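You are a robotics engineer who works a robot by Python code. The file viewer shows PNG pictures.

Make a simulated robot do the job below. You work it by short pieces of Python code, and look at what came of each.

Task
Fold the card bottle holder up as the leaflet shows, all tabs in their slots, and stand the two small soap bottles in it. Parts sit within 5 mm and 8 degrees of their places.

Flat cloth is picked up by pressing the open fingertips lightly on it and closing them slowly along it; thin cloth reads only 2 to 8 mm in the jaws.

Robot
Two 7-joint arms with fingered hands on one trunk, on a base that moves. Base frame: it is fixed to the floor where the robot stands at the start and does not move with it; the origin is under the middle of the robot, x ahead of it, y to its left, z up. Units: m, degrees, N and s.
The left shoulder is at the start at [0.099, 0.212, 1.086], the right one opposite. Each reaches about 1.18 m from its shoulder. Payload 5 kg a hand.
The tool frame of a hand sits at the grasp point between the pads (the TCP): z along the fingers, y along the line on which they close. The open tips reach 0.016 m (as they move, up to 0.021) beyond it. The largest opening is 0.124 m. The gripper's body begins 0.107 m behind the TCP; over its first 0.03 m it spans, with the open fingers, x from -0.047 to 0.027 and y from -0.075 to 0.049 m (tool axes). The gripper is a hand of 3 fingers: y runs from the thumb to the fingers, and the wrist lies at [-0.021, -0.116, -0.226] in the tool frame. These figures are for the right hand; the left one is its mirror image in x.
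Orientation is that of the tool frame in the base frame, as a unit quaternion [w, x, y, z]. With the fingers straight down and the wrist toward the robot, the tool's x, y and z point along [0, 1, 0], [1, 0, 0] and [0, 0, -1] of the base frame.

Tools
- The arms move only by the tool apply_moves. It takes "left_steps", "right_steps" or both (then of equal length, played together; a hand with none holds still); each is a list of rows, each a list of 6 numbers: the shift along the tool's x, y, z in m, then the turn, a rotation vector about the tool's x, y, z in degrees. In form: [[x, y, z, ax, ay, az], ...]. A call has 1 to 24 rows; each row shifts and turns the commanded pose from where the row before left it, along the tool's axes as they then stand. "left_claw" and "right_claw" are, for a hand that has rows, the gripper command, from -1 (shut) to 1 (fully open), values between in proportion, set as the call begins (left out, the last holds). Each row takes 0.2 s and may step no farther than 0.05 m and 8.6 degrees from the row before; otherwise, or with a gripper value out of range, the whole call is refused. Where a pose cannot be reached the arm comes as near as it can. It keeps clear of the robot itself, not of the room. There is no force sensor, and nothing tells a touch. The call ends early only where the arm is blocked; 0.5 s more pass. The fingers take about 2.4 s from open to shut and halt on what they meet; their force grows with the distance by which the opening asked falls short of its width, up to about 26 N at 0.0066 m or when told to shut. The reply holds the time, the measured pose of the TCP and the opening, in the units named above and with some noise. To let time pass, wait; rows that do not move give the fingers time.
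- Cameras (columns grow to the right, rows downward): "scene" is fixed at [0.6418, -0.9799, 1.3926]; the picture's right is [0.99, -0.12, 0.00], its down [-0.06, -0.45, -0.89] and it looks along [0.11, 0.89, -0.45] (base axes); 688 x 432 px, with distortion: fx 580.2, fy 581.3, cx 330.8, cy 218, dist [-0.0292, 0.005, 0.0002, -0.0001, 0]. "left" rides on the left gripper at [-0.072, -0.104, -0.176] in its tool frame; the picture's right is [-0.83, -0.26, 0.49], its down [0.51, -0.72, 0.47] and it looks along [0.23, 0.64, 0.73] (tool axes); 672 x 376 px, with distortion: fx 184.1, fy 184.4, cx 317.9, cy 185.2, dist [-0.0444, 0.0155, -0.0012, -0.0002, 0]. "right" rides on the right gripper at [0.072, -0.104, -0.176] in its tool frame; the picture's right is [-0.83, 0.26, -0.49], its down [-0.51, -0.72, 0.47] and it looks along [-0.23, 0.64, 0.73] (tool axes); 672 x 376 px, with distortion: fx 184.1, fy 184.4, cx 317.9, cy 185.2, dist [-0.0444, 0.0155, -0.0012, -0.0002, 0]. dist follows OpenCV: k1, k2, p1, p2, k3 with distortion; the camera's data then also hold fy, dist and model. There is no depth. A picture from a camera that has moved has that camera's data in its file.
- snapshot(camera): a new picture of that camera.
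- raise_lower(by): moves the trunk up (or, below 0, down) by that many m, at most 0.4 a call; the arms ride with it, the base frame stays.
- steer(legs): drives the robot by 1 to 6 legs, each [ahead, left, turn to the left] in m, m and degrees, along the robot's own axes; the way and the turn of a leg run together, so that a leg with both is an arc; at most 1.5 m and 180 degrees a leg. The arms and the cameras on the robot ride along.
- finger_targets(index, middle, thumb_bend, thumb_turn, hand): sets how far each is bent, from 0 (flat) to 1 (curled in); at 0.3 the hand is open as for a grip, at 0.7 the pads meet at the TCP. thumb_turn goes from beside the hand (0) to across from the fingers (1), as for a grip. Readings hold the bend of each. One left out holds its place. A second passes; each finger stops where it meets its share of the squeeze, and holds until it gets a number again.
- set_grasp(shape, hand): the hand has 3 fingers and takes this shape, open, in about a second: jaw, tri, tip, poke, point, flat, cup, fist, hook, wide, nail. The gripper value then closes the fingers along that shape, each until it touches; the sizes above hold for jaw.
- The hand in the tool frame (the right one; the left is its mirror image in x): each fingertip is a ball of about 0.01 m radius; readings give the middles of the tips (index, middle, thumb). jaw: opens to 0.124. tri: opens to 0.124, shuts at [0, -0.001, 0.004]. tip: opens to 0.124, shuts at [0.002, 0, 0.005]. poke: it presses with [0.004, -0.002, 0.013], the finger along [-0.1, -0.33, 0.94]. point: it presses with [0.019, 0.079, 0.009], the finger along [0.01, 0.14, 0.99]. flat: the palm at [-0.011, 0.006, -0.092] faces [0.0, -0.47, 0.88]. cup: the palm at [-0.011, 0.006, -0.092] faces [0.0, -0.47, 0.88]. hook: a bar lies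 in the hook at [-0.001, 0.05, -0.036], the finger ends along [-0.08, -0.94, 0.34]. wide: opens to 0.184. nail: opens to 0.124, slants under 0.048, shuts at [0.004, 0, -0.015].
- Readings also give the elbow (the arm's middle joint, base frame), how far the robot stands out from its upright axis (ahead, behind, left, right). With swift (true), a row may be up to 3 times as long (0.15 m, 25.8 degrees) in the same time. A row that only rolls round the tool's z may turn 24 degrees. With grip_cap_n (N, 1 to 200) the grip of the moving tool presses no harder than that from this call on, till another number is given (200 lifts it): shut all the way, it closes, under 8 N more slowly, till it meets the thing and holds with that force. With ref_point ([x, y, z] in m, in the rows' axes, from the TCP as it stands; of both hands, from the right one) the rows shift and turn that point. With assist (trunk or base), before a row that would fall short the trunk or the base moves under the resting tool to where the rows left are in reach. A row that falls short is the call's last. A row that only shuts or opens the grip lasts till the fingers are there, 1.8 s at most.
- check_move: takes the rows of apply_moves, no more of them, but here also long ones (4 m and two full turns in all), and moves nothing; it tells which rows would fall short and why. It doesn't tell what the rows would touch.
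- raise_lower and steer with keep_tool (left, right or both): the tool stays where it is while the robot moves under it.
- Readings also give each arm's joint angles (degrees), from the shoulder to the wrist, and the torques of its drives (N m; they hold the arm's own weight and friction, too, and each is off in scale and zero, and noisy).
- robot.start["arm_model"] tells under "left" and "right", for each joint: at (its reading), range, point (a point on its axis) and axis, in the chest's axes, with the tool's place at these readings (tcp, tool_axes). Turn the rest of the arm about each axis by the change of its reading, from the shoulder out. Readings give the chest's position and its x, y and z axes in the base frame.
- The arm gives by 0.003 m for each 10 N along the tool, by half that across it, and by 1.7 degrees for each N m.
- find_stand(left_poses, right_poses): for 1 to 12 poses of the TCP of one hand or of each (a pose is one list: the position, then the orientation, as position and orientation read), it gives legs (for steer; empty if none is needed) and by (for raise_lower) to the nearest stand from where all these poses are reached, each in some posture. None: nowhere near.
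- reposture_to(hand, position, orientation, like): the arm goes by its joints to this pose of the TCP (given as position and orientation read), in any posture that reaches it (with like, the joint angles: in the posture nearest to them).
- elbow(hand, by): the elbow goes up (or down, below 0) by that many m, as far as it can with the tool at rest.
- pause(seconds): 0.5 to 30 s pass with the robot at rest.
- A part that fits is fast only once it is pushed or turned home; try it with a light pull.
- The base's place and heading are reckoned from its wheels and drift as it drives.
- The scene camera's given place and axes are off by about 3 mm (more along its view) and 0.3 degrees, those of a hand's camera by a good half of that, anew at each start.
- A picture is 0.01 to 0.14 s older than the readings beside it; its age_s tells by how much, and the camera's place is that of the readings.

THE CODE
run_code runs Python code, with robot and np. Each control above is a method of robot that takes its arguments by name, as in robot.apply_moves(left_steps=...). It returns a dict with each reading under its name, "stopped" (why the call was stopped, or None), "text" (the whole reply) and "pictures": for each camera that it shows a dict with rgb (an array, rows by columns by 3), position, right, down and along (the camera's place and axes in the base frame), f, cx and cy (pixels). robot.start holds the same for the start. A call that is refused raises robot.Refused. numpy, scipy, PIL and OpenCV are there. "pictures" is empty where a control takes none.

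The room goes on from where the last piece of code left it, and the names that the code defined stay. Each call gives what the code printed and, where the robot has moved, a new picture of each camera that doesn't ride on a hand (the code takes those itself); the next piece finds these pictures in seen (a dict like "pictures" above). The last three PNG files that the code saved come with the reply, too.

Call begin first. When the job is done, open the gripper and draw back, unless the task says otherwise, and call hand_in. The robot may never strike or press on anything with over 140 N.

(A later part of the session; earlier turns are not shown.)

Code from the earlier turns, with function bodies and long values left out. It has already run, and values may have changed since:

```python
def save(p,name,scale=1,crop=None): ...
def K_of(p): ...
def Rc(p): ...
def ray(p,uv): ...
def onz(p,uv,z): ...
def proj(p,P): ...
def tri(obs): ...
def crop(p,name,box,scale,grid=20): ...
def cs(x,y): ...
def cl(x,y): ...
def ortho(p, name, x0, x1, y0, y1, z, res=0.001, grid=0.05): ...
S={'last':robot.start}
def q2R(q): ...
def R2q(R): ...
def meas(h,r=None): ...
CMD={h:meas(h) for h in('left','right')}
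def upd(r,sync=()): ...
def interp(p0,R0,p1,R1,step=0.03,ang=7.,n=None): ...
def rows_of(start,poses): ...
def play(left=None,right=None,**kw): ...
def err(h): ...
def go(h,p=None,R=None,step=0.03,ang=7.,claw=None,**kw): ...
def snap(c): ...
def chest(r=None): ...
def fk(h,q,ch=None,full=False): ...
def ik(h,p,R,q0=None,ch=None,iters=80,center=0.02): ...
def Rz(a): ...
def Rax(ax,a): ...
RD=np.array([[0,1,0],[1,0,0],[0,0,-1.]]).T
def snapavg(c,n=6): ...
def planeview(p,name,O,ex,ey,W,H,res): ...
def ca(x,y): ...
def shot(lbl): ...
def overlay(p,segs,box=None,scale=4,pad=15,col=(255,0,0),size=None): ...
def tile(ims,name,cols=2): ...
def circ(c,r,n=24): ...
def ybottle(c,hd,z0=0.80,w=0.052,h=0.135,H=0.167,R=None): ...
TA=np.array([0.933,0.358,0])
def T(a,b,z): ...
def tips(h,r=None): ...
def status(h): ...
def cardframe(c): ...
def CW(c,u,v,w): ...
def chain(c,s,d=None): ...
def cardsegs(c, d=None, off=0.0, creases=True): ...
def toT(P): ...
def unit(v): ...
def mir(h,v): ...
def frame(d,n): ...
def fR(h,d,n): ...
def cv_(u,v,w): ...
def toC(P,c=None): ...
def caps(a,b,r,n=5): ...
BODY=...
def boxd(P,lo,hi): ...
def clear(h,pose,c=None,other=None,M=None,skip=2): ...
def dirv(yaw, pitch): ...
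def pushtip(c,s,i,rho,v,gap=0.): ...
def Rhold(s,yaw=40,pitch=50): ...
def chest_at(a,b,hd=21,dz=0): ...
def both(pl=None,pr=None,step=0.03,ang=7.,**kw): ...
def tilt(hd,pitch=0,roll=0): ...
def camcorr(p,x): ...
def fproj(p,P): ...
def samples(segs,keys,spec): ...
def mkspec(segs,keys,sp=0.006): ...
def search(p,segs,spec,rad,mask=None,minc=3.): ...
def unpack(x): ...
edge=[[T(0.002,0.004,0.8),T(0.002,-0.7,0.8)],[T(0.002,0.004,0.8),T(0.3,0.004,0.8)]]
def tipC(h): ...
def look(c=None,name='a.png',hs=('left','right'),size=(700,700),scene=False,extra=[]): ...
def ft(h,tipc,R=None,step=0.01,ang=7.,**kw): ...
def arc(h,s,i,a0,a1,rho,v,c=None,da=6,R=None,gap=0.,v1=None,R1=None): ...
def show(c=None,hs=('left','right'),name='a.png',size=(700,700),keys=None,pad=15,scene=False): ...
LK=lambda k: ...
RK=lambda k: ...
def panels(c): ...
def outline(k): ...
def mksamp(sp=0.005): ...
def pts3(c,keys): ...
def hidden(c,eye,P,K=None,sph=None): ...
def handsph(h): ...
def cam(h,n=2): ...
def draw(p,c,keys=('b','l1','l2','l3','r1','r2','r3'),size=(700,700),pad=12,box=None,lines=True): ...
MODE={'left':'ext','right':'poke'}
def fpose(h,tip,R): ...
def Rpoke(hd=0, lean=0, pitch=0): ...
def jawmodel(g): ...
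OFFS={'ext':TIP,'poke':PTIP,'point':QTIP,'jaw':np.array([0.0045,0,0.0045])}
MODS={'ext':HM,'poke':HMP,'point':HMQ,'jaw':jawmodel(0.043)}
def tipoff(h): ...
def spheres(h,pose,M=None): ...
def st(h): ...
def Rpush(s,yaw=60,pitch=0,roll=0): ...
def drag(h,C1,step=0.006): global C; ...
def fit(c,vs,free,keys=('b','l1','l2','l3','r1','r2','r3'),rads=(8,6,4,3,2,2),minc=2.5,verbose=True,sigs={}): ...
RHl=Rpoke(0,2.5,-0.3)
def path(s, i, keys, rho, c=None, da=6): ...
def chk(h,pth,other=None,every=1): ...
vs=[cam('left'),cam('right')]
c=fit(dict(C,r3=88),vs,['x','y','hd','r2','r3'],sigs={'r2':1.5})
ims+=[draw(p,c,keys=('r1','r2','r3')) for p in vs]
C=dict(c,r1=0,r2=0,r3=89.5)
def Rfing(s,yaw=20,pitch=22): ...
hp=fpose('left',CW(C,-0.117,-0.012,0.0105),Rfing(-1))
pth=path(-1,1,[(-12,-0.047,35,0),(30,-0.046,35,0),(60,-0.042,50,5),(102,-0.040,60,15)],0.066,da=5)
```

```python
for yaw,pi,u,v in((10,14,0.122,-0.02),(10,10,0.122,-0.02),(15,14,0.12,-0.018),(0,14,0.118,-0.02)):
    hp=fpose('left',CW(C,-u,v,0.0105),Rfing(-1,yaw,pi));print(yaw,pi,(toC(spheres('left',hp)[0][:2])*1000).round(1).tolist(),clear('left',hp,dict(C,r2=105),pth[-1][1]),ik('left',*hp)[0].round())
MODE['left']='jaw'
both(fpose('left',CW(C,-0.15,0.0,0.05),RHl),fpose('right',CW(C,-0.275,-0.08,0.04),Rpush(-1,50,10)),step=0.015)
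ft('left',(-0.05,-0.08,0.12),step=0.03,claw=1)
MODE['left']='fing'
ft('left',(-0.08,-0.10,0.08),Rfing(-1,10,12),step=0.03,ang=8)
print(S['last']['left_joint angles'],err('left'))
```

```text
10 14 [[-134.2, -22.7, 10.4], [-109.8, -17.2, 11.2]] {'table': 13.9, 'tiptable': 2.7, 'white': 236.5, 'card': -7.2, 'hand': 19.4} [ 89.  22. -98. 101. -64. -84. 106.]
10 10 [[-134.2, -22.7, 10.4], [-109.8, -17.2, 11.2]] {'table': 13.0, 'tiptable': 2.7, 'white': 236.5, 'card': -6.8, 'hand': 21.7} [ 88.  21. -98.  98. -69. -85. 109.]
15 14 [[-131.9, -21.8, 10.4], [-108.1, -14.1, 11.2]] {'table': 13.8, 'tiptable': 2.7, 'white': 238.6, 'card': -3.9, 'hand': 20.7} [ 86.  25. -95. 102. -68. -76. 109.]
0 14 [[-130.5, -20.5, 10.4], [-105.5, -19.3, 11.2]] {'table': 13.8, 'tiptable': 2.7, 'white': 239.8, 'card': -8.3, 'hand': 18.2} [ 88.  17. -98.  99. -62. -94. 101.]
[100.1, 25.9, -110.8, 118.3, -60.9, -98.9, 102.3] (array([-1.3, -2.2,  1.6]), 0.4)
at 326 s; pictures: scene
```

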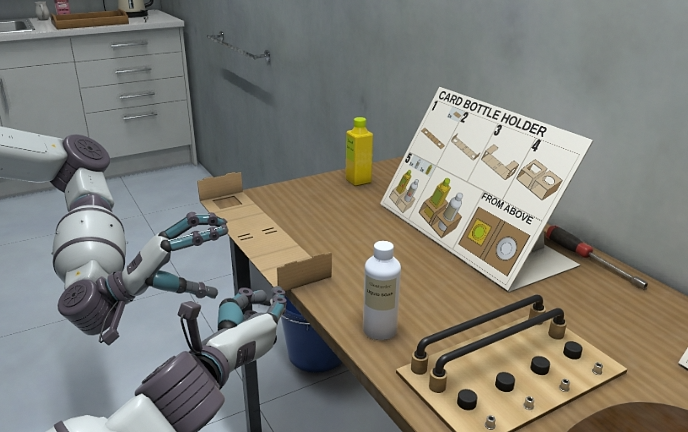

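```python
hp=fpose('left',CW(C,-0.109,-0.014,0.0105),Rfing(-1,20,16));print((toC(spheres('left',hp)[0][:2])*1000).round(1).tolist(),clear('left',hp,dict(C,r2=105),pth[-1][1]))
ft('left',(-0.109,-0.014,0.035),hp[1],step=0.02);st('left')
for w in(0.016,0.011,0.007):
    ft('left',(-0.109,-0.014,w));print((toC(tips('left'))[:2]*1000).round(1).tolist(),S['last']['left_joint torques'],S['last']['left_fingertips'])
pth=path(-1,1,[(-12,-0.048,35,0),(30,-0.046,35,0),(60,-0.042,50,5)],0.066,da=5)
ft('right',(-0.25,-0.10,-0.028),pth[0][1][1],step=0.02)
ft('right',(-0.215,-0.065,-0.028),step=0.02)
go('right',*pth[0][1],step=0.01);st('right')
vs=[cam('right'),cam('left')]
tile([overlay(p,list(cardsegs(C).values())+edge,box=(0,0,672,376),scale=1.5) for p in vs],'a.png',1)
```

```text
[[-120.6, -18.8, 10.4], [-97.5, -9.1, 11.1]] {'table': 14.3, 'tiptable': 2.7, 'white': 249.3, 'card': 7.9, 'hand': 26.1}
left ref [-107.7  -15.8   36. ] cmd [-109.  -14.   35.] rot 0.5 tips [[-119.9, -20.2, 33.2]] tq [37.0, 0.4, 13.89, 7.19, -1.38, -0.28, 0.35]
[[-122.4, -20.1, 14.4], [-100.2, -11.3, 17.6]] [36.89, -0.38, 13.58, 7.53, -1.32, -0.26, 0.39] [[-0.0095, 0.0685, 0.0053], [0.0144, 0.0718, 0.0051], [-0.0002, -0.0727, 0.002]]
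[[-119.5, -19.2, 11.6], [-98.4, -10.1, 12.2]] [36.45, 1.22, 13.17, 8.2, -1.26, -0.21, 0.17] [[-0.0085, 0.0708, 0.004], [0.0144, 0.0718, 0.0051], [-0.0002, -0.0727, 0.002]]
[[-120.8, -18.7, 10.1], [-99.3, -8.6, 9.7]] [34.69, 0.15, 12.14, 6.74, -0.95, -0.01, 0.2] [[-0.0084, 0.0733, 0.0033], [0.0153, 0.0736, 0.0055], [-0.0002, -0.0727, 0.002]]
right ref [-203.5  -48.4  -25.5] cmd [-204.9  -48.   -26.4] rot 0.5 tips [[-204.8, -45.6, -26.2]] tq [14.35, 15.04, 7.9, 14.65, 0.3, 1.53, 0.01]
at 337 s; pictures: scene, a.png
```

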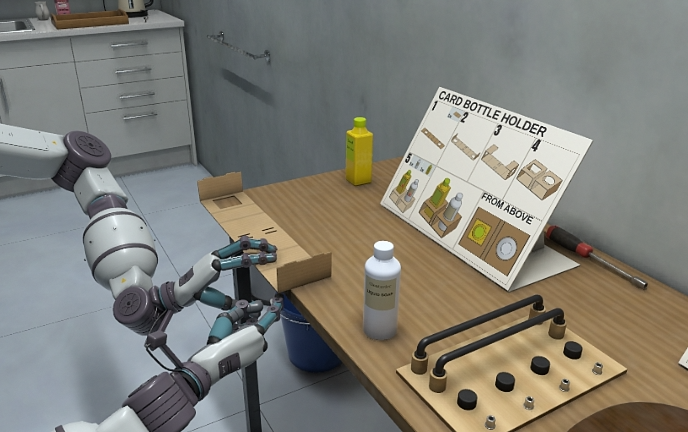

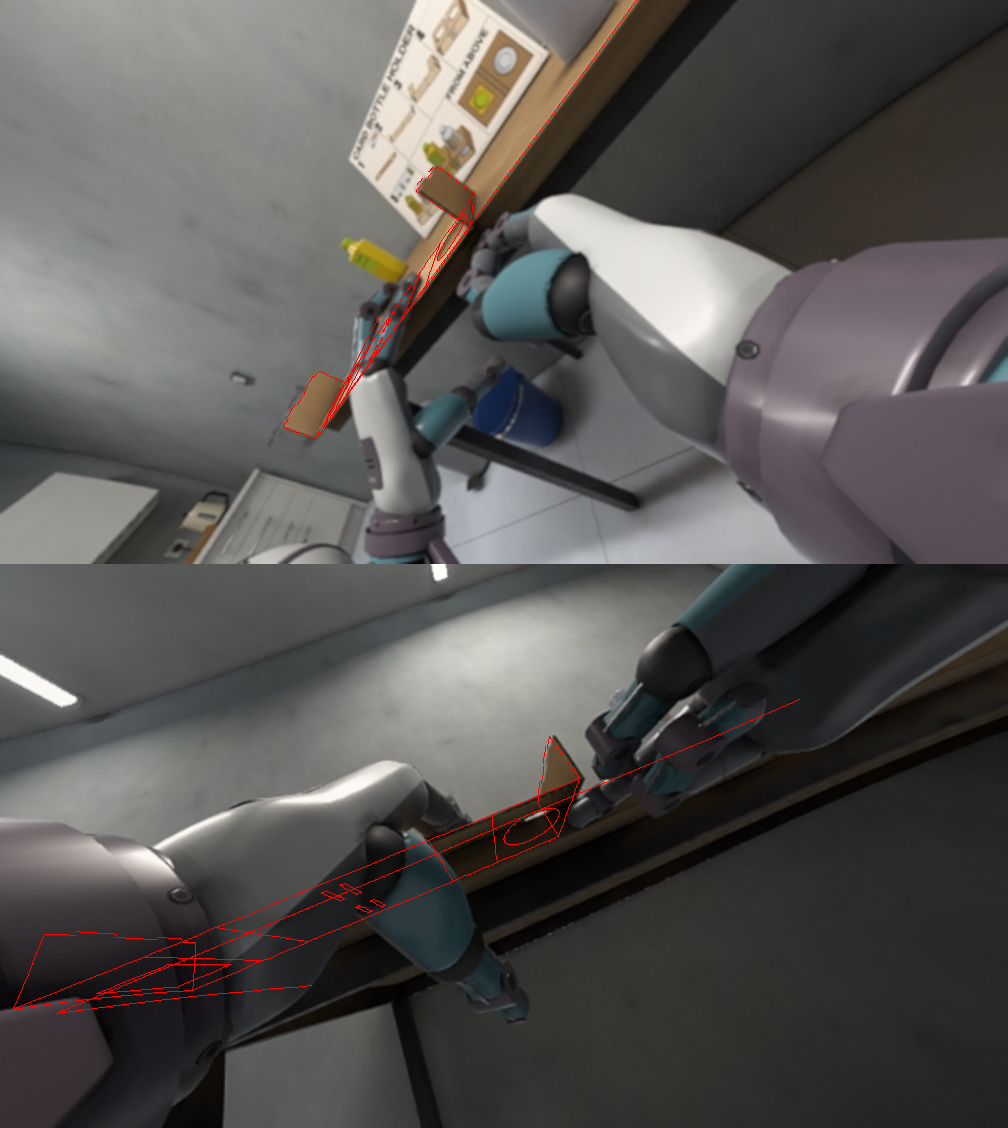

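```python
ft('left',(-0.109,-0.014,0.002));print((toC(tips('left'))[:2]*1000).round(1).tolist(),S['last']['left_joint torques'],S['last']['left_fingertips'])
pth=path(-1,1,[(-12,-0.048,35,0),(30,-0.046,35,0),(55,-0.042,48,5)],0.066,da=5)
play(right=[x[1] for x in pth[1:]]);st('right');print((toC(tips('left'))[:2]*1000).round(1).tolist(),S['last']['left_joint torques'],S['last']['left_fingertips'])
vs=[cam('left'),cam('right')];c=fit(dict(C,r2=53),vs,['x','y','hd','r1','r2'],keys=('r1','r2','r3','l3','b'))
tile([draw(p,c,keys=('r1','r2','r3'),pad=25) for p in vs],'a.png')
```

```text
[[-119.7, -20.2, 5.7], [-98.3, -9.9, 8.3]] [26.51, 0.01, 6.87, 7.24, 0.6, 1.58, -0.11] [[-0.0083, 0.0687, 0.0038], [0.0153, 0.072, 0.0055], [-0.0001, -0.0719, 0.002]]
right ref [-191.5  -43.2   47.3] cmd [-191.5  -42.    46.6] rot 0.3 tips [[-192.2, -40.3, 46.2]] tq [18.89, 19.18, 11.65, 12.31, 0.52, 2.0, -0.12]
[[-120.7, -20.6, 7.3], [-99.2, -10.4, 9.8]] [27.12, 0.29, 7.55, 6.13, 0.88, 1.79, -0.2] [[-0.0084, 0.0688, 0.004], [0.0153, 0.072, 0.0055], [-0.0001, -0.0719, 0.002]]
fit {'x': 0.6256, 'y': 0.1281, 'hd': '21.9±0.1', 'r1': '4.0±0.4', 'r2': '48.2±0.8'} n 287 med px 0.59 inl 0.60
at 344 s; pictures: scene, a.png
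```

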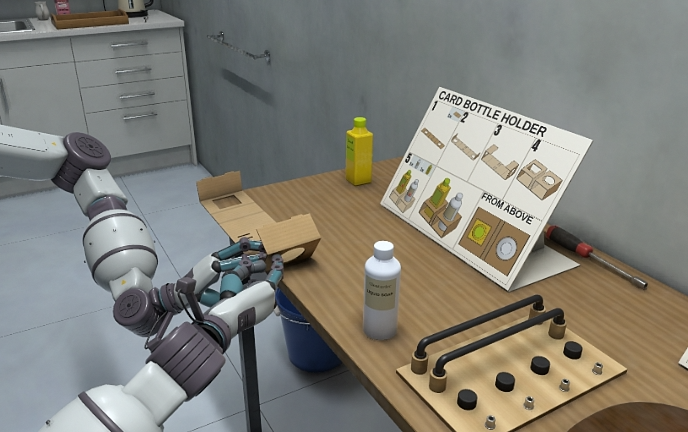

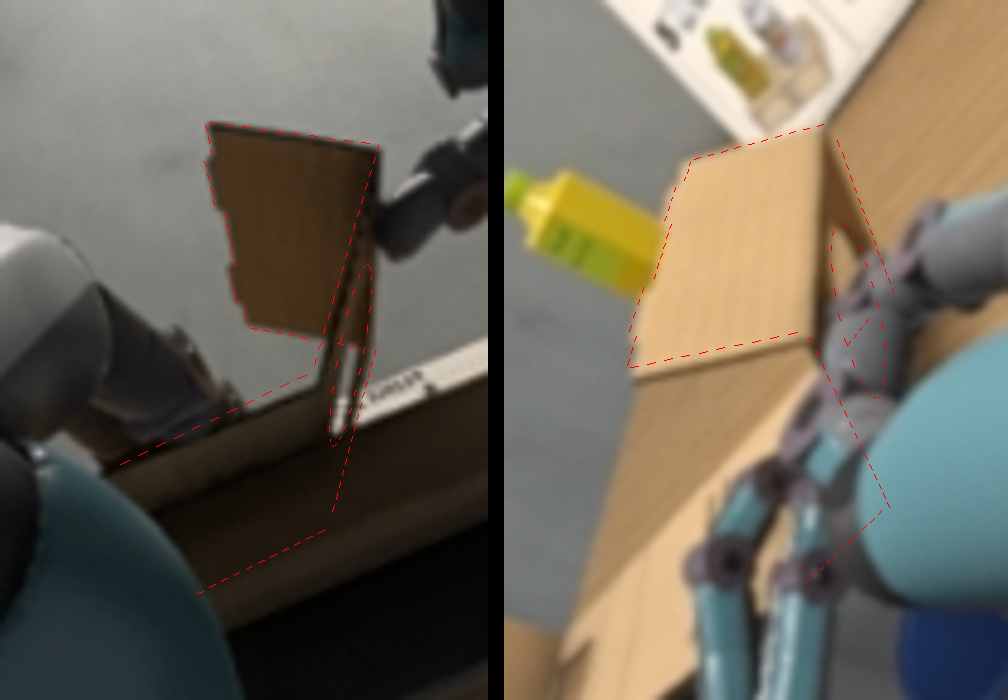

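```python
c=fit(dict(C,r2=53),vs[1:],['x','y','hd','r1','r2'],keys=('r1','r2','r3','l3','b'))
ft('left',(-0.109,-0.014,0.004))
pth=path(-1,1,[(55,-0.042,48,5),(102,-0.040,60,15)],0.066,da=5)
play(right=[x[1] for x in pth[1:]]);st('right');print((toC(tips('left'))[:2]*1000).round(1).tolist(),S['last']['left_joint torques'],S['last']['left_fingertips'])
vs=[cam('left'),cam('right')];c=fit(dict(C,r2=100),vs,['x','y','hd','r1','r2'],keys=('r1','r2','r3','l3','b'))
tile([draw(p,c,keys=('r1','r2','r3'),pad=25) for p in vs],'a.png')
```

```text
fit {'x': 0.6254, 'y': 0.1357, 'hd': '21.6±0.2', 'r1': '5.2±0.9', 'r2': '43.9±2.1'} n 194 med px 0.57 inl 0.57
right ref [-144.8  -40.1   67.4] cmd [-142.   -40.    67.3] rot 0.3 tips [[-144.1, -39.1, 67.3]] tq [23.51, 20.0, 10.94, 10.04, 0.74, 1.44, -0.12]
[[-119.2, -20.7, 6.6], [-96.8, -11.5, 9.6]] [27.59, 0.24, 9.09, 6.6, 0.59, 1.32, 0.01] [[-0.008, 0.0675, 0.0049], [0.0162, 0.0708, 0.0051], [-0.0001, -0.0719, 0.002]]
fit {'x': 0.6289, 'y': 0.1318, 'hd': '21.9±0.2', 'r1': '1.8±0.6', 'r2': '95.6±0.6'} n 200 med px 0.50 inl 0.75
at 349 s; pictures: scene, a.png
```

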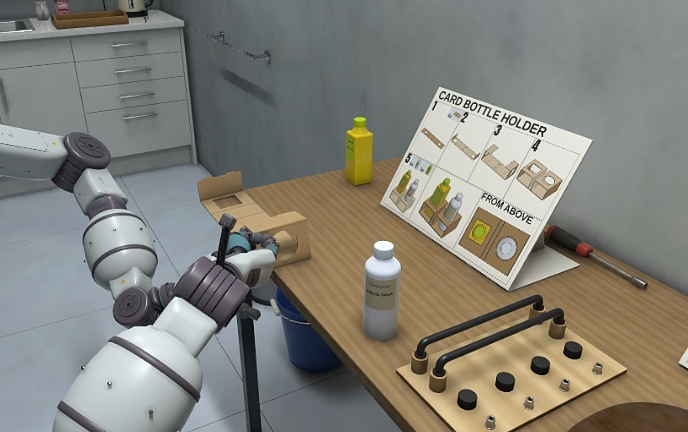

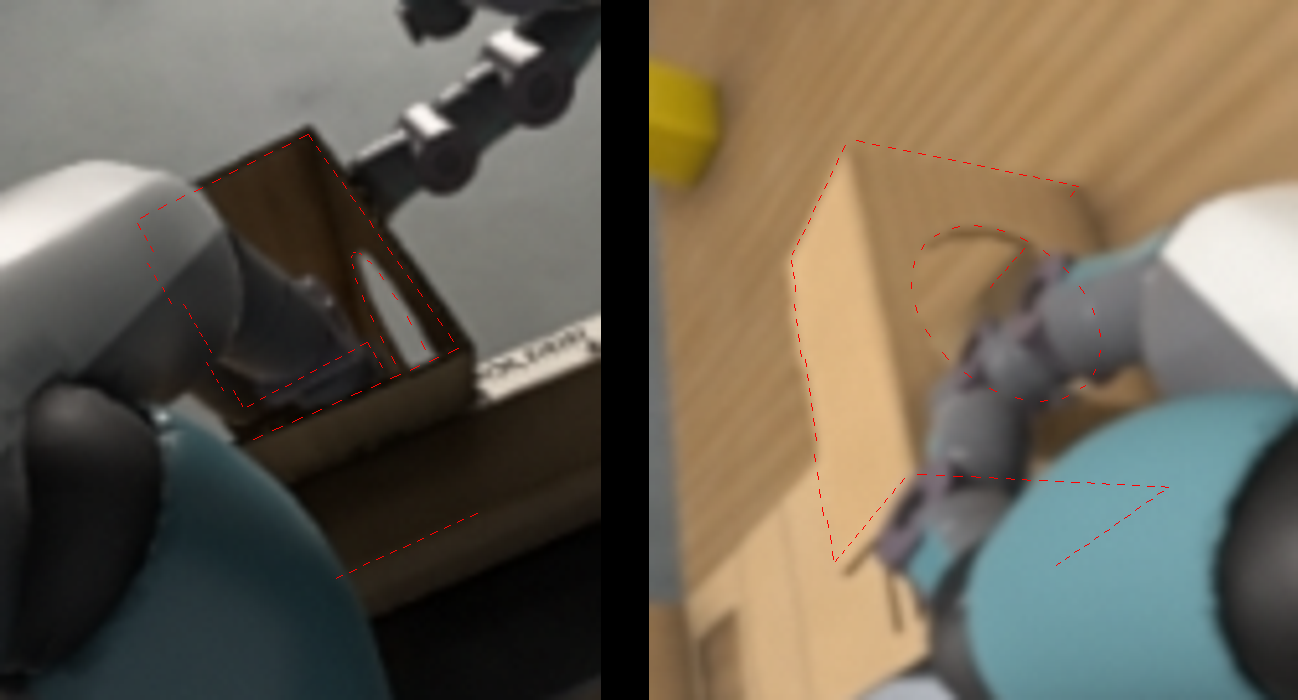

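```python
pth=path(-1,1,[(102,-0.040,60,15),(45,-0.042,50,10,0.003)],0.066,da=7)
play(right=[x[1] for x in pth[1:]])
ft('right',(-0.25,-0.10,0.06),step=0.02)
ft('left',(-0.109,-0.014,0.02),step=0.01);ft('left',(-0.09,-0.10,0.03),step=0.02);ft('left',(-0.02,-0.13,0.08),step=0.03)
ft('right',(-0.20,-0.02,0.18),Rz(C['hd']+10)@Rax([0,1,0],-25)@RD,step=0.03)
vs=[cam('right')];C=fit(dict(C,r2=62),vs,['x','y','hd','r1','r2','r3'],keys=('r1','r2','r3','l1','l2','l3','b'));print(toT([C['x'],C['y'],0]))
tile([draw(p,C,size=(1300,800)) for p in vs],'a.png',1)
```

```text
fit {'x': 0.6198, 'y': 0.1285, 'hd': '18.6±0.1', 'r1': '-1.6±1.2', 'r2': '71.4±1.6', 'r3': '85.9±2.2'} n 311 med px 0.14 inl 0.97
[ 0.0255 -0.2315  0.    ]
at 363 s; pictures: scene, a.png
```

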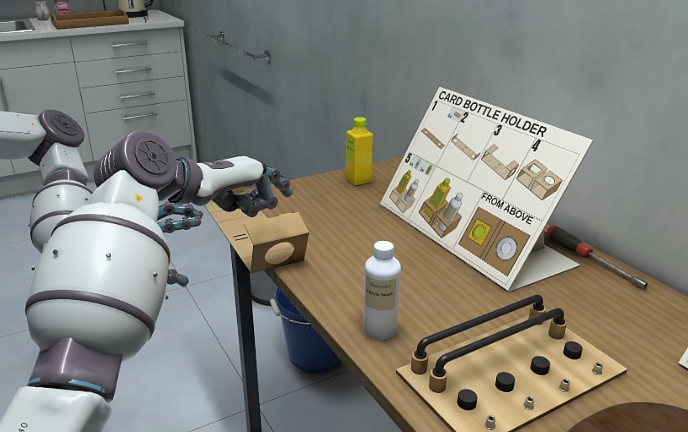

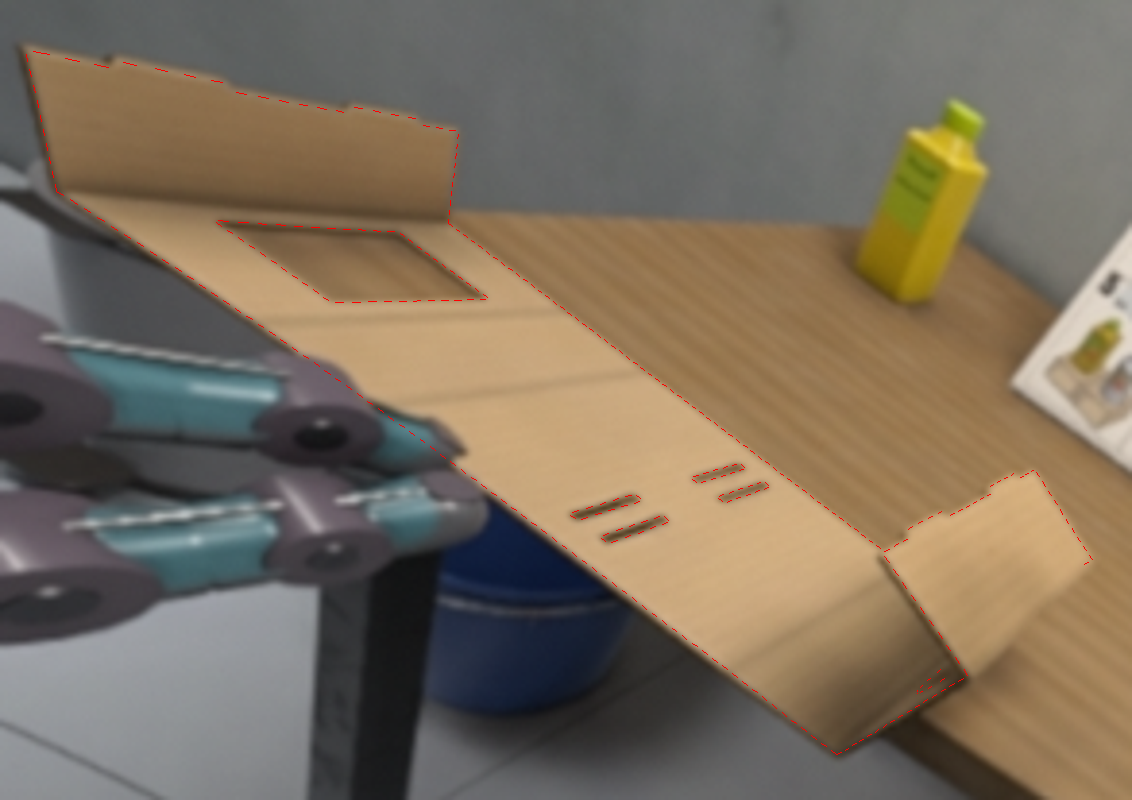

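```python
C.update(r1=0,r2=69,r3=89)
ft('left',(0.12,-0.14,0.10),step=0.03)
R_=Rpush(-1,15,10)
ft('right',(-0.15,-0.13,0.10),R_,step=0.03,ang=8)
ft('right',(-0.125,-0.085,-0.001),step=0.02);st('right')
print(clear('right',fpose('right',CW(C,-0.125,-0.052,-0.001),R_)))
e=tipC('right')-np.array([-0.125,-0.085,-0.001])
ft('right',(-0.125,-0.053-e[1],-0.001-e[2]),step=0.004);st('right')
ft('right',(-0.125,-0.10,0.0),step=0.02)
ft('right',(-0.06,-0.10,0.10),step=0.03)
vs=[cam('right'),cam('left')];p0=T(0.032,-0.2315,0)
C=fit(dict(C,x=p0[0],y=p0[1],hd=21),vs,['x','y','hd','r2','r3']);print(toT([C['x'],C['y'],0]))
tile([draw(p,C) for p in vs],'a.png')
```

```text
right ref [-221.2    0.3   64.3] cmd [-125.  -85.   -1.] rot 48.5 tips [[-221.9, 0.4, 65.7]] tq [19.97, 18.69, 12.38, 9.86, -0.82, 1.78, 0.36]
{'table': 39.2, 'tiptable': 22.8, 'white': 252.0, 'card': 2.0}
right ref [-282.7  -40.3   21.5] cmd [-125.  -138.4  -67.7] rot 48.5 tips [[-283.4, -40.3, 22.8]] tq [14.17, 22.06, 13.01, 10.7, -0.71, 1.89, 0.16]
fit {'x': 0.6098, 'y': 0.1555, 'hd': '14.4±0.1', 'r2': '70.1±0.4', 'r3': '87.6±0.8'} n 514 med px 0.30 inl 0.80
[ 0.0258 -0.2027  0.    ]
at 378 s; pictures: scene, a.png
```

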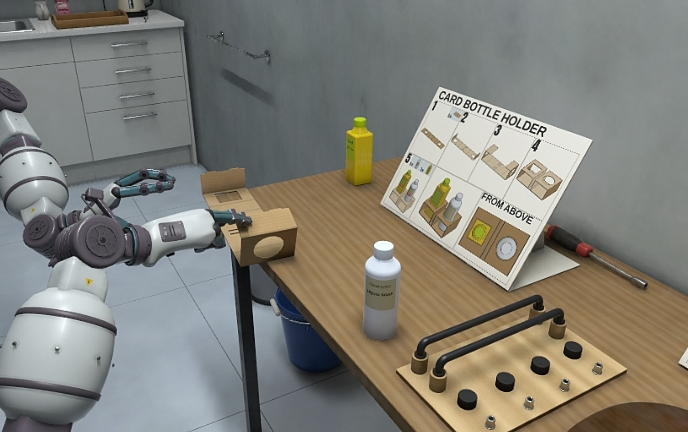

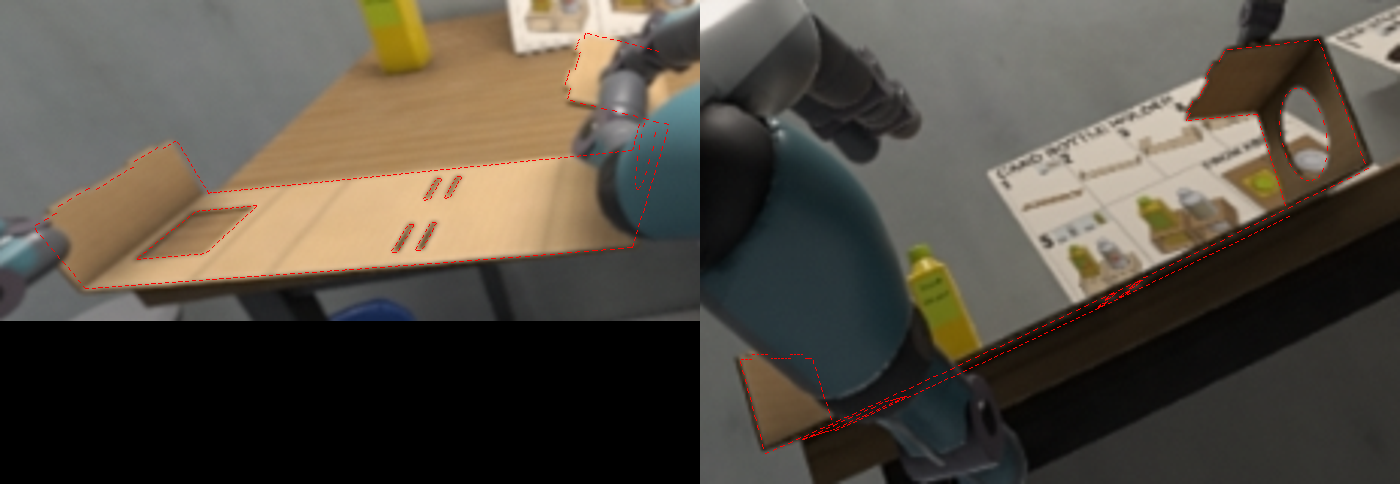

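```python
print(S['last']['text']);print(err('left'),err('right'))
class Off(Exception):pass
def play(left=None,right=None,tol=(0.012,4.),pre=True,**kw):
    P={h:list(x) for h,x in(('left',left),('right',right)) if x}
    n=max(len(x) for x in P.values())
    for h in P: P[h]+= [P[h][-1]]*(n-len(P[h]))
    for i in range(0,n,24):
        a={h+'_steps':rows_of(CMD[h],P[h][i:i+24]) for h in P}
        r=robot.apply_moves(**a,**kw)
        for h in P: CMD[h]=P[h][i:i+24][-1]
        upd(r);bad=bool(r.get('stopped')) or 'short' in r['text'].lower()
        for h in P:
            e,a_=err(h);bad|=np.linalg.norm(e)>tol[0]*1000 or a_>tol[1]
        if bad:
            print([err(h) for h in P]);print('\n'.join(x for x in r['text'].split('\n') if not x.startswith(('left_','right_','chest','stands','robot x'))))
            for h in P: CMD[h]=meas(h)
            raise Off()
    return r
CMD['right']=meas('right')
st('right');st('left');print(clear('right',CMD['right'],C,CMD['left']))
print(robot.check_move(right_steps=rows_of(CMD['right'],interp(*CMD['right'],*fpose('right',CW(C,-0.15,-0.13,0.10),R_))))['text'])
```

```text
t: 377.9
left_position: [0.4255, 0.1927, 0.8347]
left_orientation: [0.419, 0.553, 0.575, 0.434]
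left_grip_width: 0.1177
left_shape: jaw
left_bend: [0.31, 0.3, 0.33, 0.97]
left_fingertips: [[-0.0084, 0.0701, 0.0035], [0.0162, 0.0708, 0.0051], [-0.0001, -0.0719, 0.002]]
left_joint angles: [109.1, 60.9, -122.3, 134.3, -71.5, -79.9, 122.0]
left_joint torques: [24.47, 4.8, 11.32, 9.68, -1.2, -0.48, 0.52]
left_elbow: [-0.013, 0.5472, 0.993]
right_position: [0.5405, -0.005, 0.8591]
right_orientation: [-0.154, 0.616, 0.677, 0.373]
right_grip_width: 0.0
right_shape: point
right_bend: [0.28, 1.0, 1.0, 0.87]
right_fingertips: [[0.0182, 0.0783, -0.0004], [-0.0137, -0.0085, -0.0693], [0.0234, 0.0371, -0.0315]]
right_joint angles: [48.7, 33.8, -21.4, 141.1, 9.7, -70.5, 77.2]
right_joint torques: [20.7, 11.79, 9.14, 10.29, -0.88, 1.76, 0.24]
right_elbow: [0.2553, -0.5081, 0.697]
right joints allow a turn about the tool's z of: [50.0, -70.0]
trunk travel left (down, up): [-0.276, 0.287]
robot x, y, heading: [-0.1121, -0.1516, 20.5]
stands out: [0.746, 0.297, 0.7, 0.556]
chest position: [-0.0363, -0.1189, 1.0982]
chest axes: [[0.7554, 0.2859, -0.5896], [-0.3539, 0.9353, 0.0001], [0.5514, 0.2085, 0.8077]]
(array([ 0.4, -0.5, -0.9]), 0.3) (array([ 69.4, -73.4, -37.2]), 48.5)
right ref [-144.5  -37.6   93.2] cmd [-144.5  -37.6   93.2] rot 0.0 tips [[-146.1, -36.1, 93.4]] tq [20.7, 11.79, 9.14, 10.29, -0.88, 1.76, 0.24]
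left ref [  80.3 -145.3   99.2] cmd [  80.7 -145.4  100. ] rot 0.3 tips [[69.0, -149.1, 98.4]] tq [24.47, 4.8, 11.32, 9.68, -1.2, -0.48, 0.52]
{'table': 101.4, 'tiptable': 89.8, 'white': 243.2, 'card': 7.9, 'hand': 195.0}
right hand would fall short: row 2, 3, 4, 5, 6, 7 (row 2: joint 4 at its end (1 is at the shoulder); short by 0.005 m and 2.0 degrees; the last pose is in reach with the trunk moved by 0.1 m; with assist the robot looks for a place from which the rows are in reach)
right fingertips at the last pose, as now bent (base frame): [[0.523, -0.023, 0.903], [0.412, -0.055, 0.896], [0.475, -0.036, 0.918]]
at 381 s; pictures: scene
```

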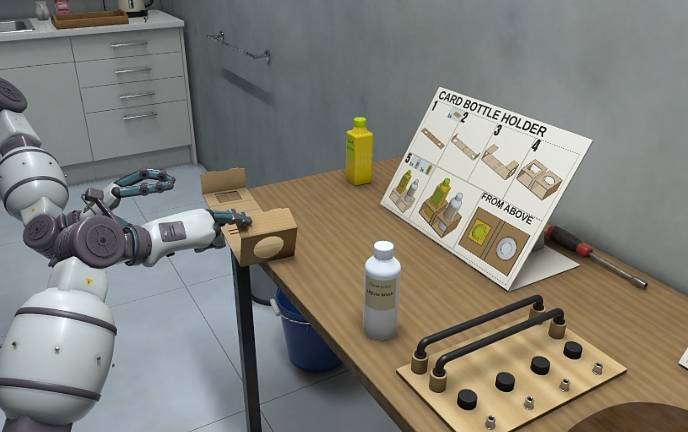

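```python
_play=play
def play(left=None,right=None,**kw):
    P={h:list(x) for h,x in(('left',left),('right',right)) if x}
    n=max(len(x) for x in P.values())
    for h in P: P[h]+= [P[h][-1]]*(n-len(P[h]))
    for i in range(0,n,24):
        if any(np.linalg.norm(P[h][min(n,i+24)-1][0]-CMD[h][0])>0.008 or not np.allclose(P[h][min(n,i+24)-1][1],CMD[h][1],atol=0.02) for h in P):
            t=robot.check_move(**{h+'_steps':rows_of(CMD[h],P[h][i:i+24]) for h in P})['text']
            if 'would fall short' in t: print('PRECHECK',t[:700]);raise Off()
        r=_play(**{h:P[h][i:i+24] for h in P},**kw)
    return r
go('right',CMD['right'][0]+np.array([0,0,0.07])+0.01*TA,step=0.02)
go('right',CW(C,-0.13,-0.04,0.18),Rpoke(15,0,35),step=0.02)
upd(robot.set_grasp(shape='jaw',hand='right'));MODE['right']='jaw';go('right',claw=-1)
vs=[cam('right'),cam('left')];C=fit(C,vs,['x','y','hd','r2','r3']);print(toT([C['x'],C['y'],0]))
ft('right',(-0.11,-0.11,0.12),step=0.02)
ft('right',(-0.11,-0.095,0.0),step=0.02);print(toC(tips('right'))*1000,S['last']['right_joint angles'])
tile([draw(p,C) for p in vs],'a.png')
```

```text
fit {'x': 0.61, 'y': 0.153, 'hd': '15.0±0.1', 'r2': '69.6±0.3', 'r3': '87.6±0.6'} n 570 med px 0.20 inl 0.84
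[ 0.0252 -0.2051  0.    ]
[[-108.0285  -89.9744    2.161 ]
 [-126.9839  -90.4779    3.9552]
 [-117.3714 -100.4891   -1.7812]] [68.9, 40.3, -53.6, 137.1, -9.9, -82.1, 53.4]
at 396 s; pictures: scene, a.png
```

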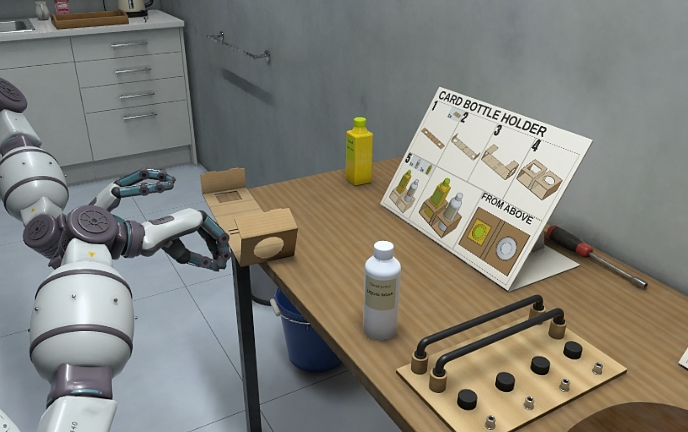

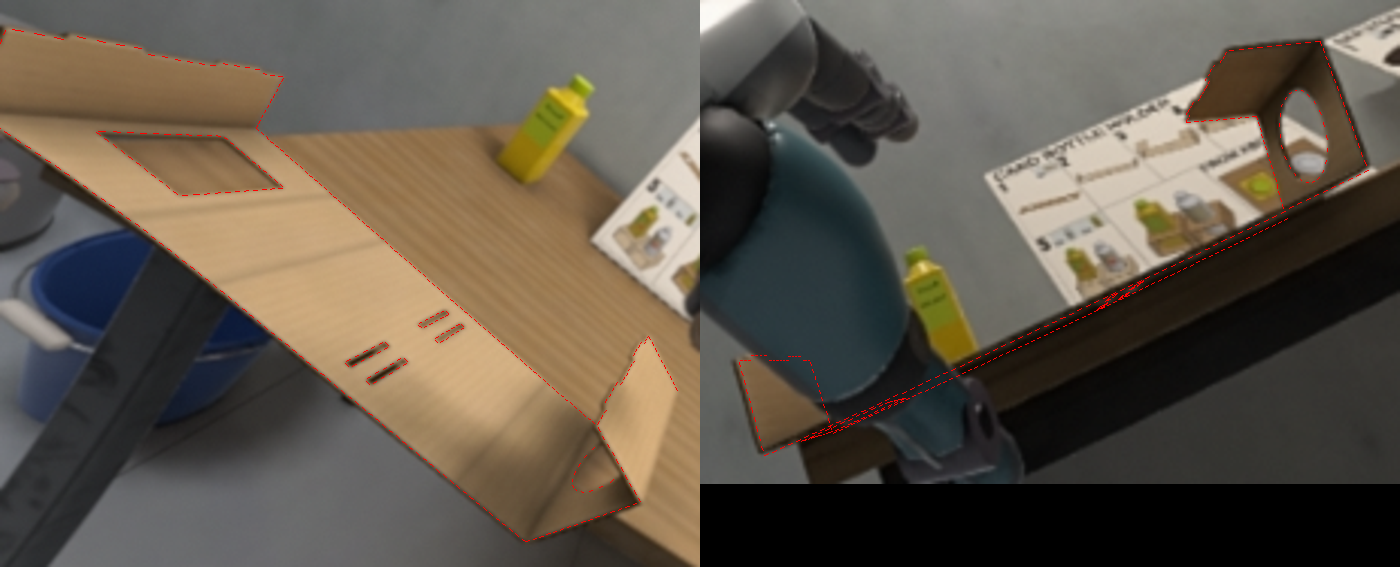

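```python
go('right',CMD['right'][0]+np.array([0,0,-0.003])+0.018*TA,step=0.01)
go('right',CMD['right'][0]+0.038*TA,step=0.005);print([toT(t) for t in tips('right')])
go('right',CMD['right'][0]-0.03*TA,step=0.015)
go('right',CMD['right'][0]+np.array([0,0,0.11]),step=0.03)
vs=[cam('right'),cam('left')];p0=T(0.042,-0.205,0)
C=fit(dict(C,x=p0[0],y=p0[1],hd=22),vs,['x','y','hd'],rads=(14,10,6,4,3,2));print(toT([C['x'],C['y'],0]))
tile([draw(p,C) for p in vs],'a.png')
```

```text
[array([-0.0198, -0.3042,  0.8044]), array([-0.0222, -0.323 ,  0.8062]), array([-0.0312, -0.3124,  0.8004])]
fit {'x': 0.6276, 'y': 0.1609, 'hd': '20.6±0.1'} n 479 med px 0.25 inl 0.85
[ 0.0444 -0.204   0.    ]
at 404 s; pictures: scene, a.png
```

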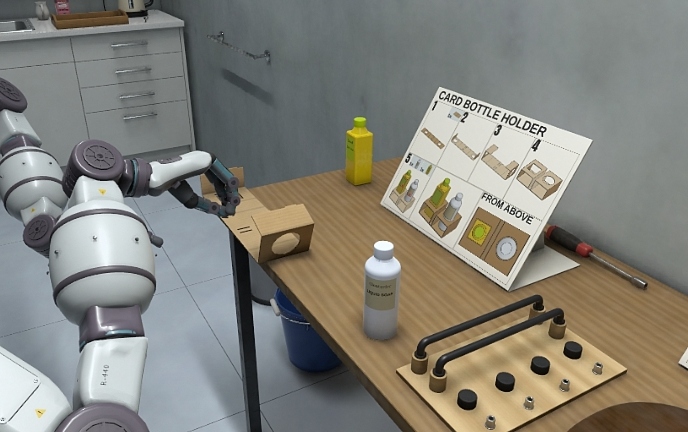

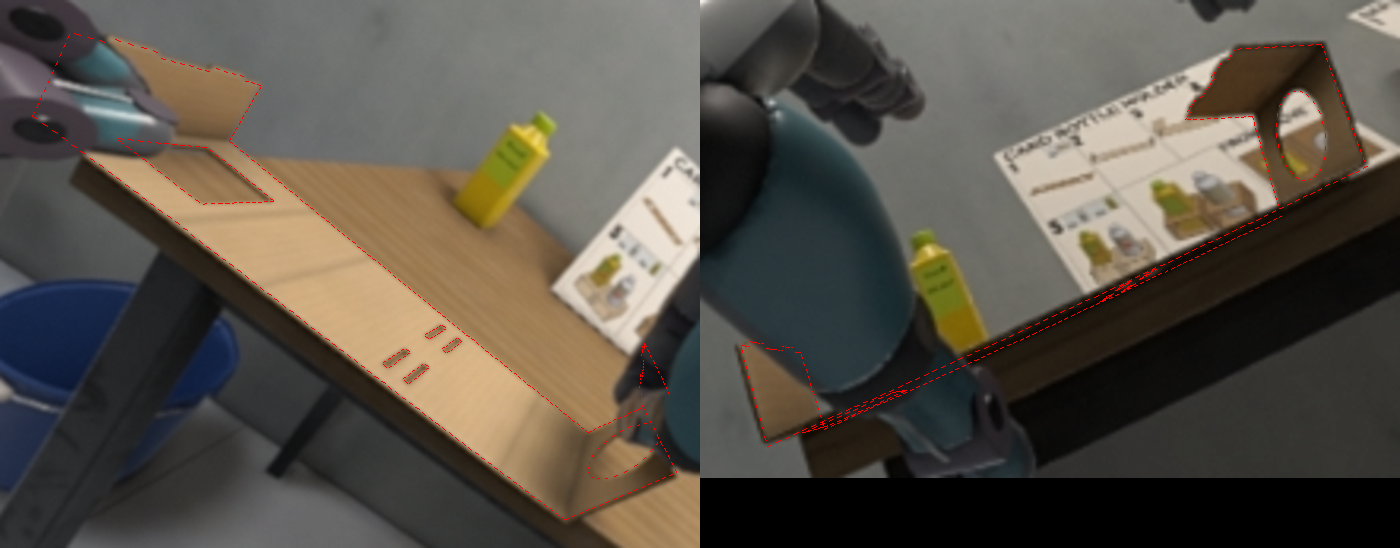

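```python
MODE['left']='jaw'
ft('left',(0.17,-0.06,0.16),Rpoke(-10,0,25),step=0.03,claw=-1)
ft('left',(0.175,0.0,0.10),Rpoke(0,0,10),step=0.03)
ft('left',(0.178,0.0,0.028),step=0.02);tp=toC(tips('left'));print(tp*1000)
d=0.2215-0.0105-tp[:,0].max()
ft('left',(0.178+d+0.022,0.0,0.028),step=0.005)
ft('left',(0.178+d+0.005,0.0,0.03),step=0.01)
ft('left',(0.178+d+0.005,0.0,0.11),step=0.02)
vs=[cam('right'),cam('left')];p0=T(0.0444,-0.182,0)
C=fit(dict(C,x=p0[0],y=p0[1]),vs,['x','y','hd'],rads=(14,10,6,4,3,2));print(toT([C['x'],C['y'],0]))
tile([draw(p,C) for p in vs],'a.png')
```

```text
[[174.8505  68.6644  37.96  ]
 [196.5487   4.9634  26.6269]
 [182.5528 -24.1576  22.4502]]
fit {'x': 0.6212, 'y': 0.1789, 'hd': '21.0±0.1'} n 606 med px 0.19 inl 0.91
[ 0.0449 -0.1849  0.    ]
at 416 s; pictures: scene, a.png
```

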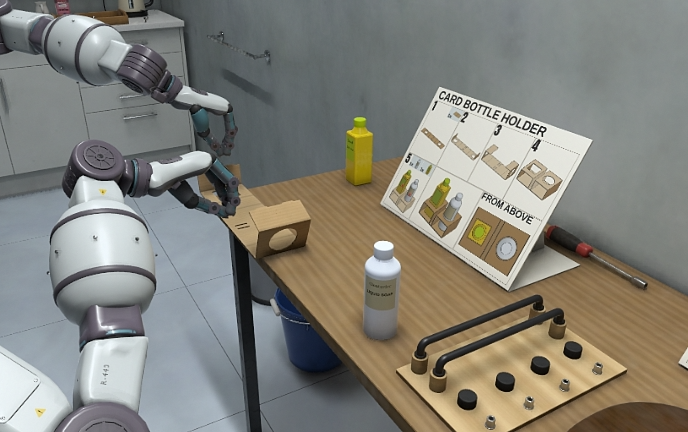

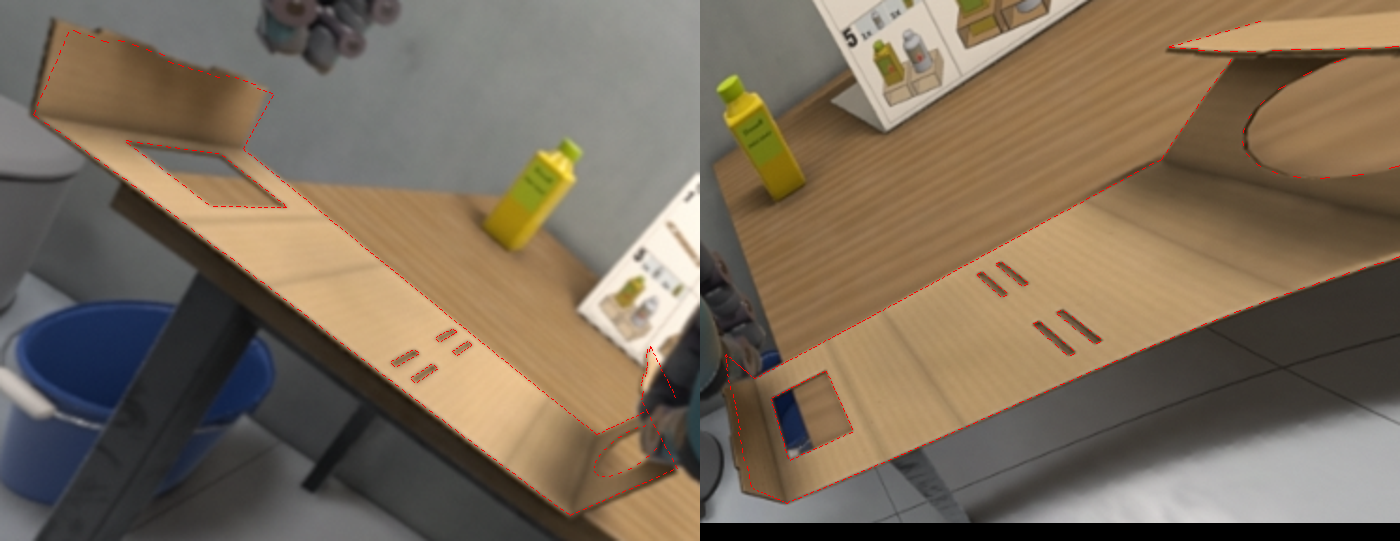

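```python
r=S['last'];print(r['left_bend'],r['left_fingertips'],r['right_bend'])
c=fit(C,vs,['x','y','hd','l1','l2','l3','r1','r2','r3'])
tile([draw(p,c,keys=('l2','l3'),pad=30) for p in vs],'a.png')
```

```text
[0.69, 0.71, 0.7, 1.0] [[-0.0088, 0.0092, 0.0061], [0.0152, 0.005, 0.0043], [0.0, -0.0083, 0.004]] [0.7, 0.72, 0.71, 1.0]
fit {'x': 0.6216, 'y': 0.1789, 'hd': '21.0±0.1', 'l1': '0.2±0.5', 'l2': '-0.8±0.9', 'l3': '84.0±0.7', 'r1': '-0.2±0.5', 'r2': '68.2±1.0', 'r3': '90.1±1.2'} n 608 med px 0.20 inl 0.97
at 416 s; pictures: a.png
```

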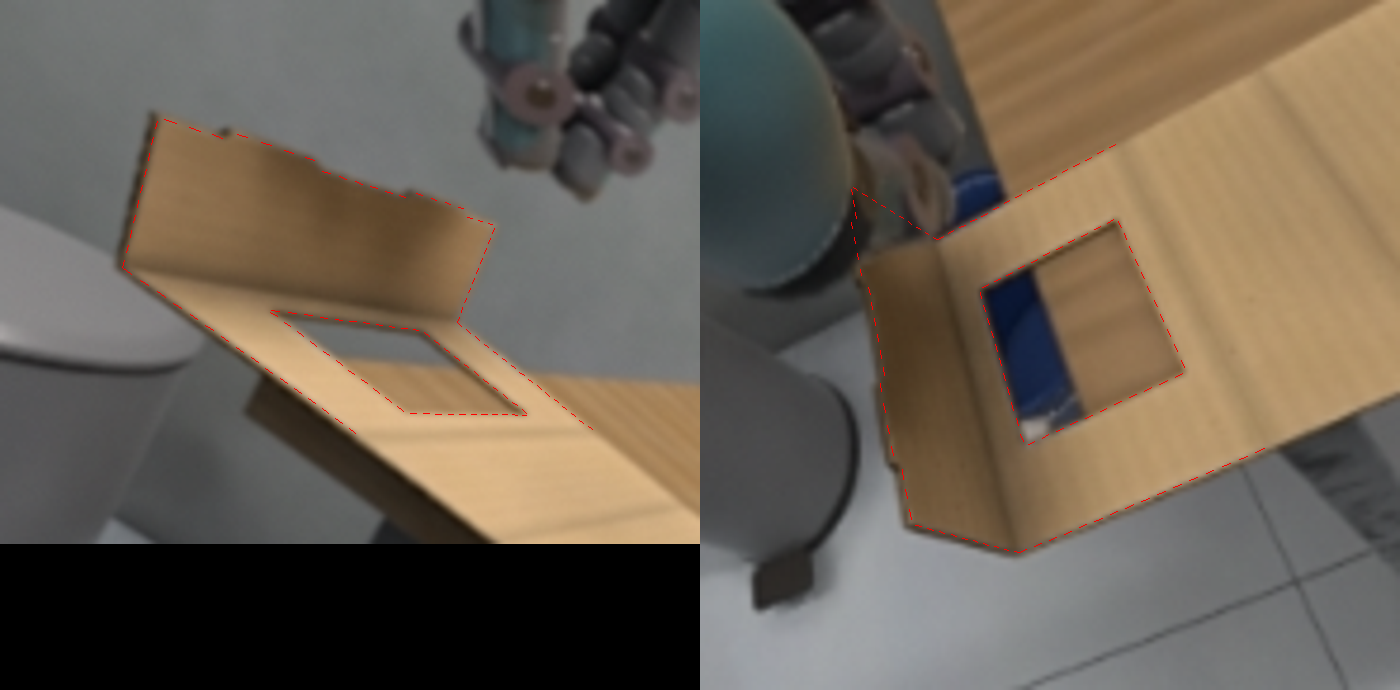

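```python
C=dict(c,l1=0,l2=0,r1=0)
ft('left',(0.28,-0.03,0.13),Rpoke(-25,-20,20),step=0.03)
upd(robot.set_grasp(shape='point',hand='left'));MODE['left']='point'
ft('left',(0.28,-0.01,0.07),Rpush(1,60,20),step=0.03)
ft('right',(0.05,-0.02,0.12),Rpoke(0,-2.5,-0.3),step=0.03,claw=0.07)
ft('right',(0.1555,0,0.05),step=0.03);upd(robot.pause(seconds=1));print(S['last']['right_fingertips'])
ft('right',(0.1555,0,0.016));ft('right',(0.1555,0,0.007));st('right')
pth=path(1,2,[(65,0,60,20,0.003),(80,0,60,20),(137,0,60,30)],0.040)
go('left',*pth[0][1],step=0.015);play(left=[x[1] for x in pth[1:]]);st('left')
vs=[cam('right'),cam('left')];c=fit(dict(C,l3=133),vs,['x','y','hd','l3'])
play(left=[x[1] for x in pth[::-2]]+[pth[0][1]])
vs=[cam('right'),cam('left')];c=fit(dict(C,l3=90),vs,['x','y','hd','l3'])
tile([draw(p,c,keys=('l2','l3'),pad=30) for p in vs],'a.png')
```

```text
[[0.0091, 0.0427, 0.0049], [-0.0145, 0.0426, 0.005], [-0.0001, -0.0438, 0.0027]]
right ref [155.2   1.7  11. ] cmd [155.5   0.    7. ] rot 0.7 tips [[159.8, 45.1, 11.2], [136.3, 44.3, 11.4], [150.7, -42.1, 12.8]] tq [40.75, -3.3, 12.77, 3.35, -0.36, 0.23, 0.2]
left ref [204.4   0.7  37.3] cmd [202.6  -0.   36.8] rot 0.3 tips [[204.4, 0.9, 36.5]] tq [27.47, -4.92, 15.98, 2.7, 0.16, 1.1, -0.08]
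fit {'x': 0.627, 'y': 0.1769, 'hd': '21.9±0.1', 'l3': '131.9±0.9'} n 216 med px 0.14 inl 0.89
fit {'x': 0.627, 'y': 0.1784, 'hd': '22.2±0.1', 'l3': '95.5±0.5'} n 330 med px 0.20 inl 0.90
at 438 s; pictures: scene, a.png
```

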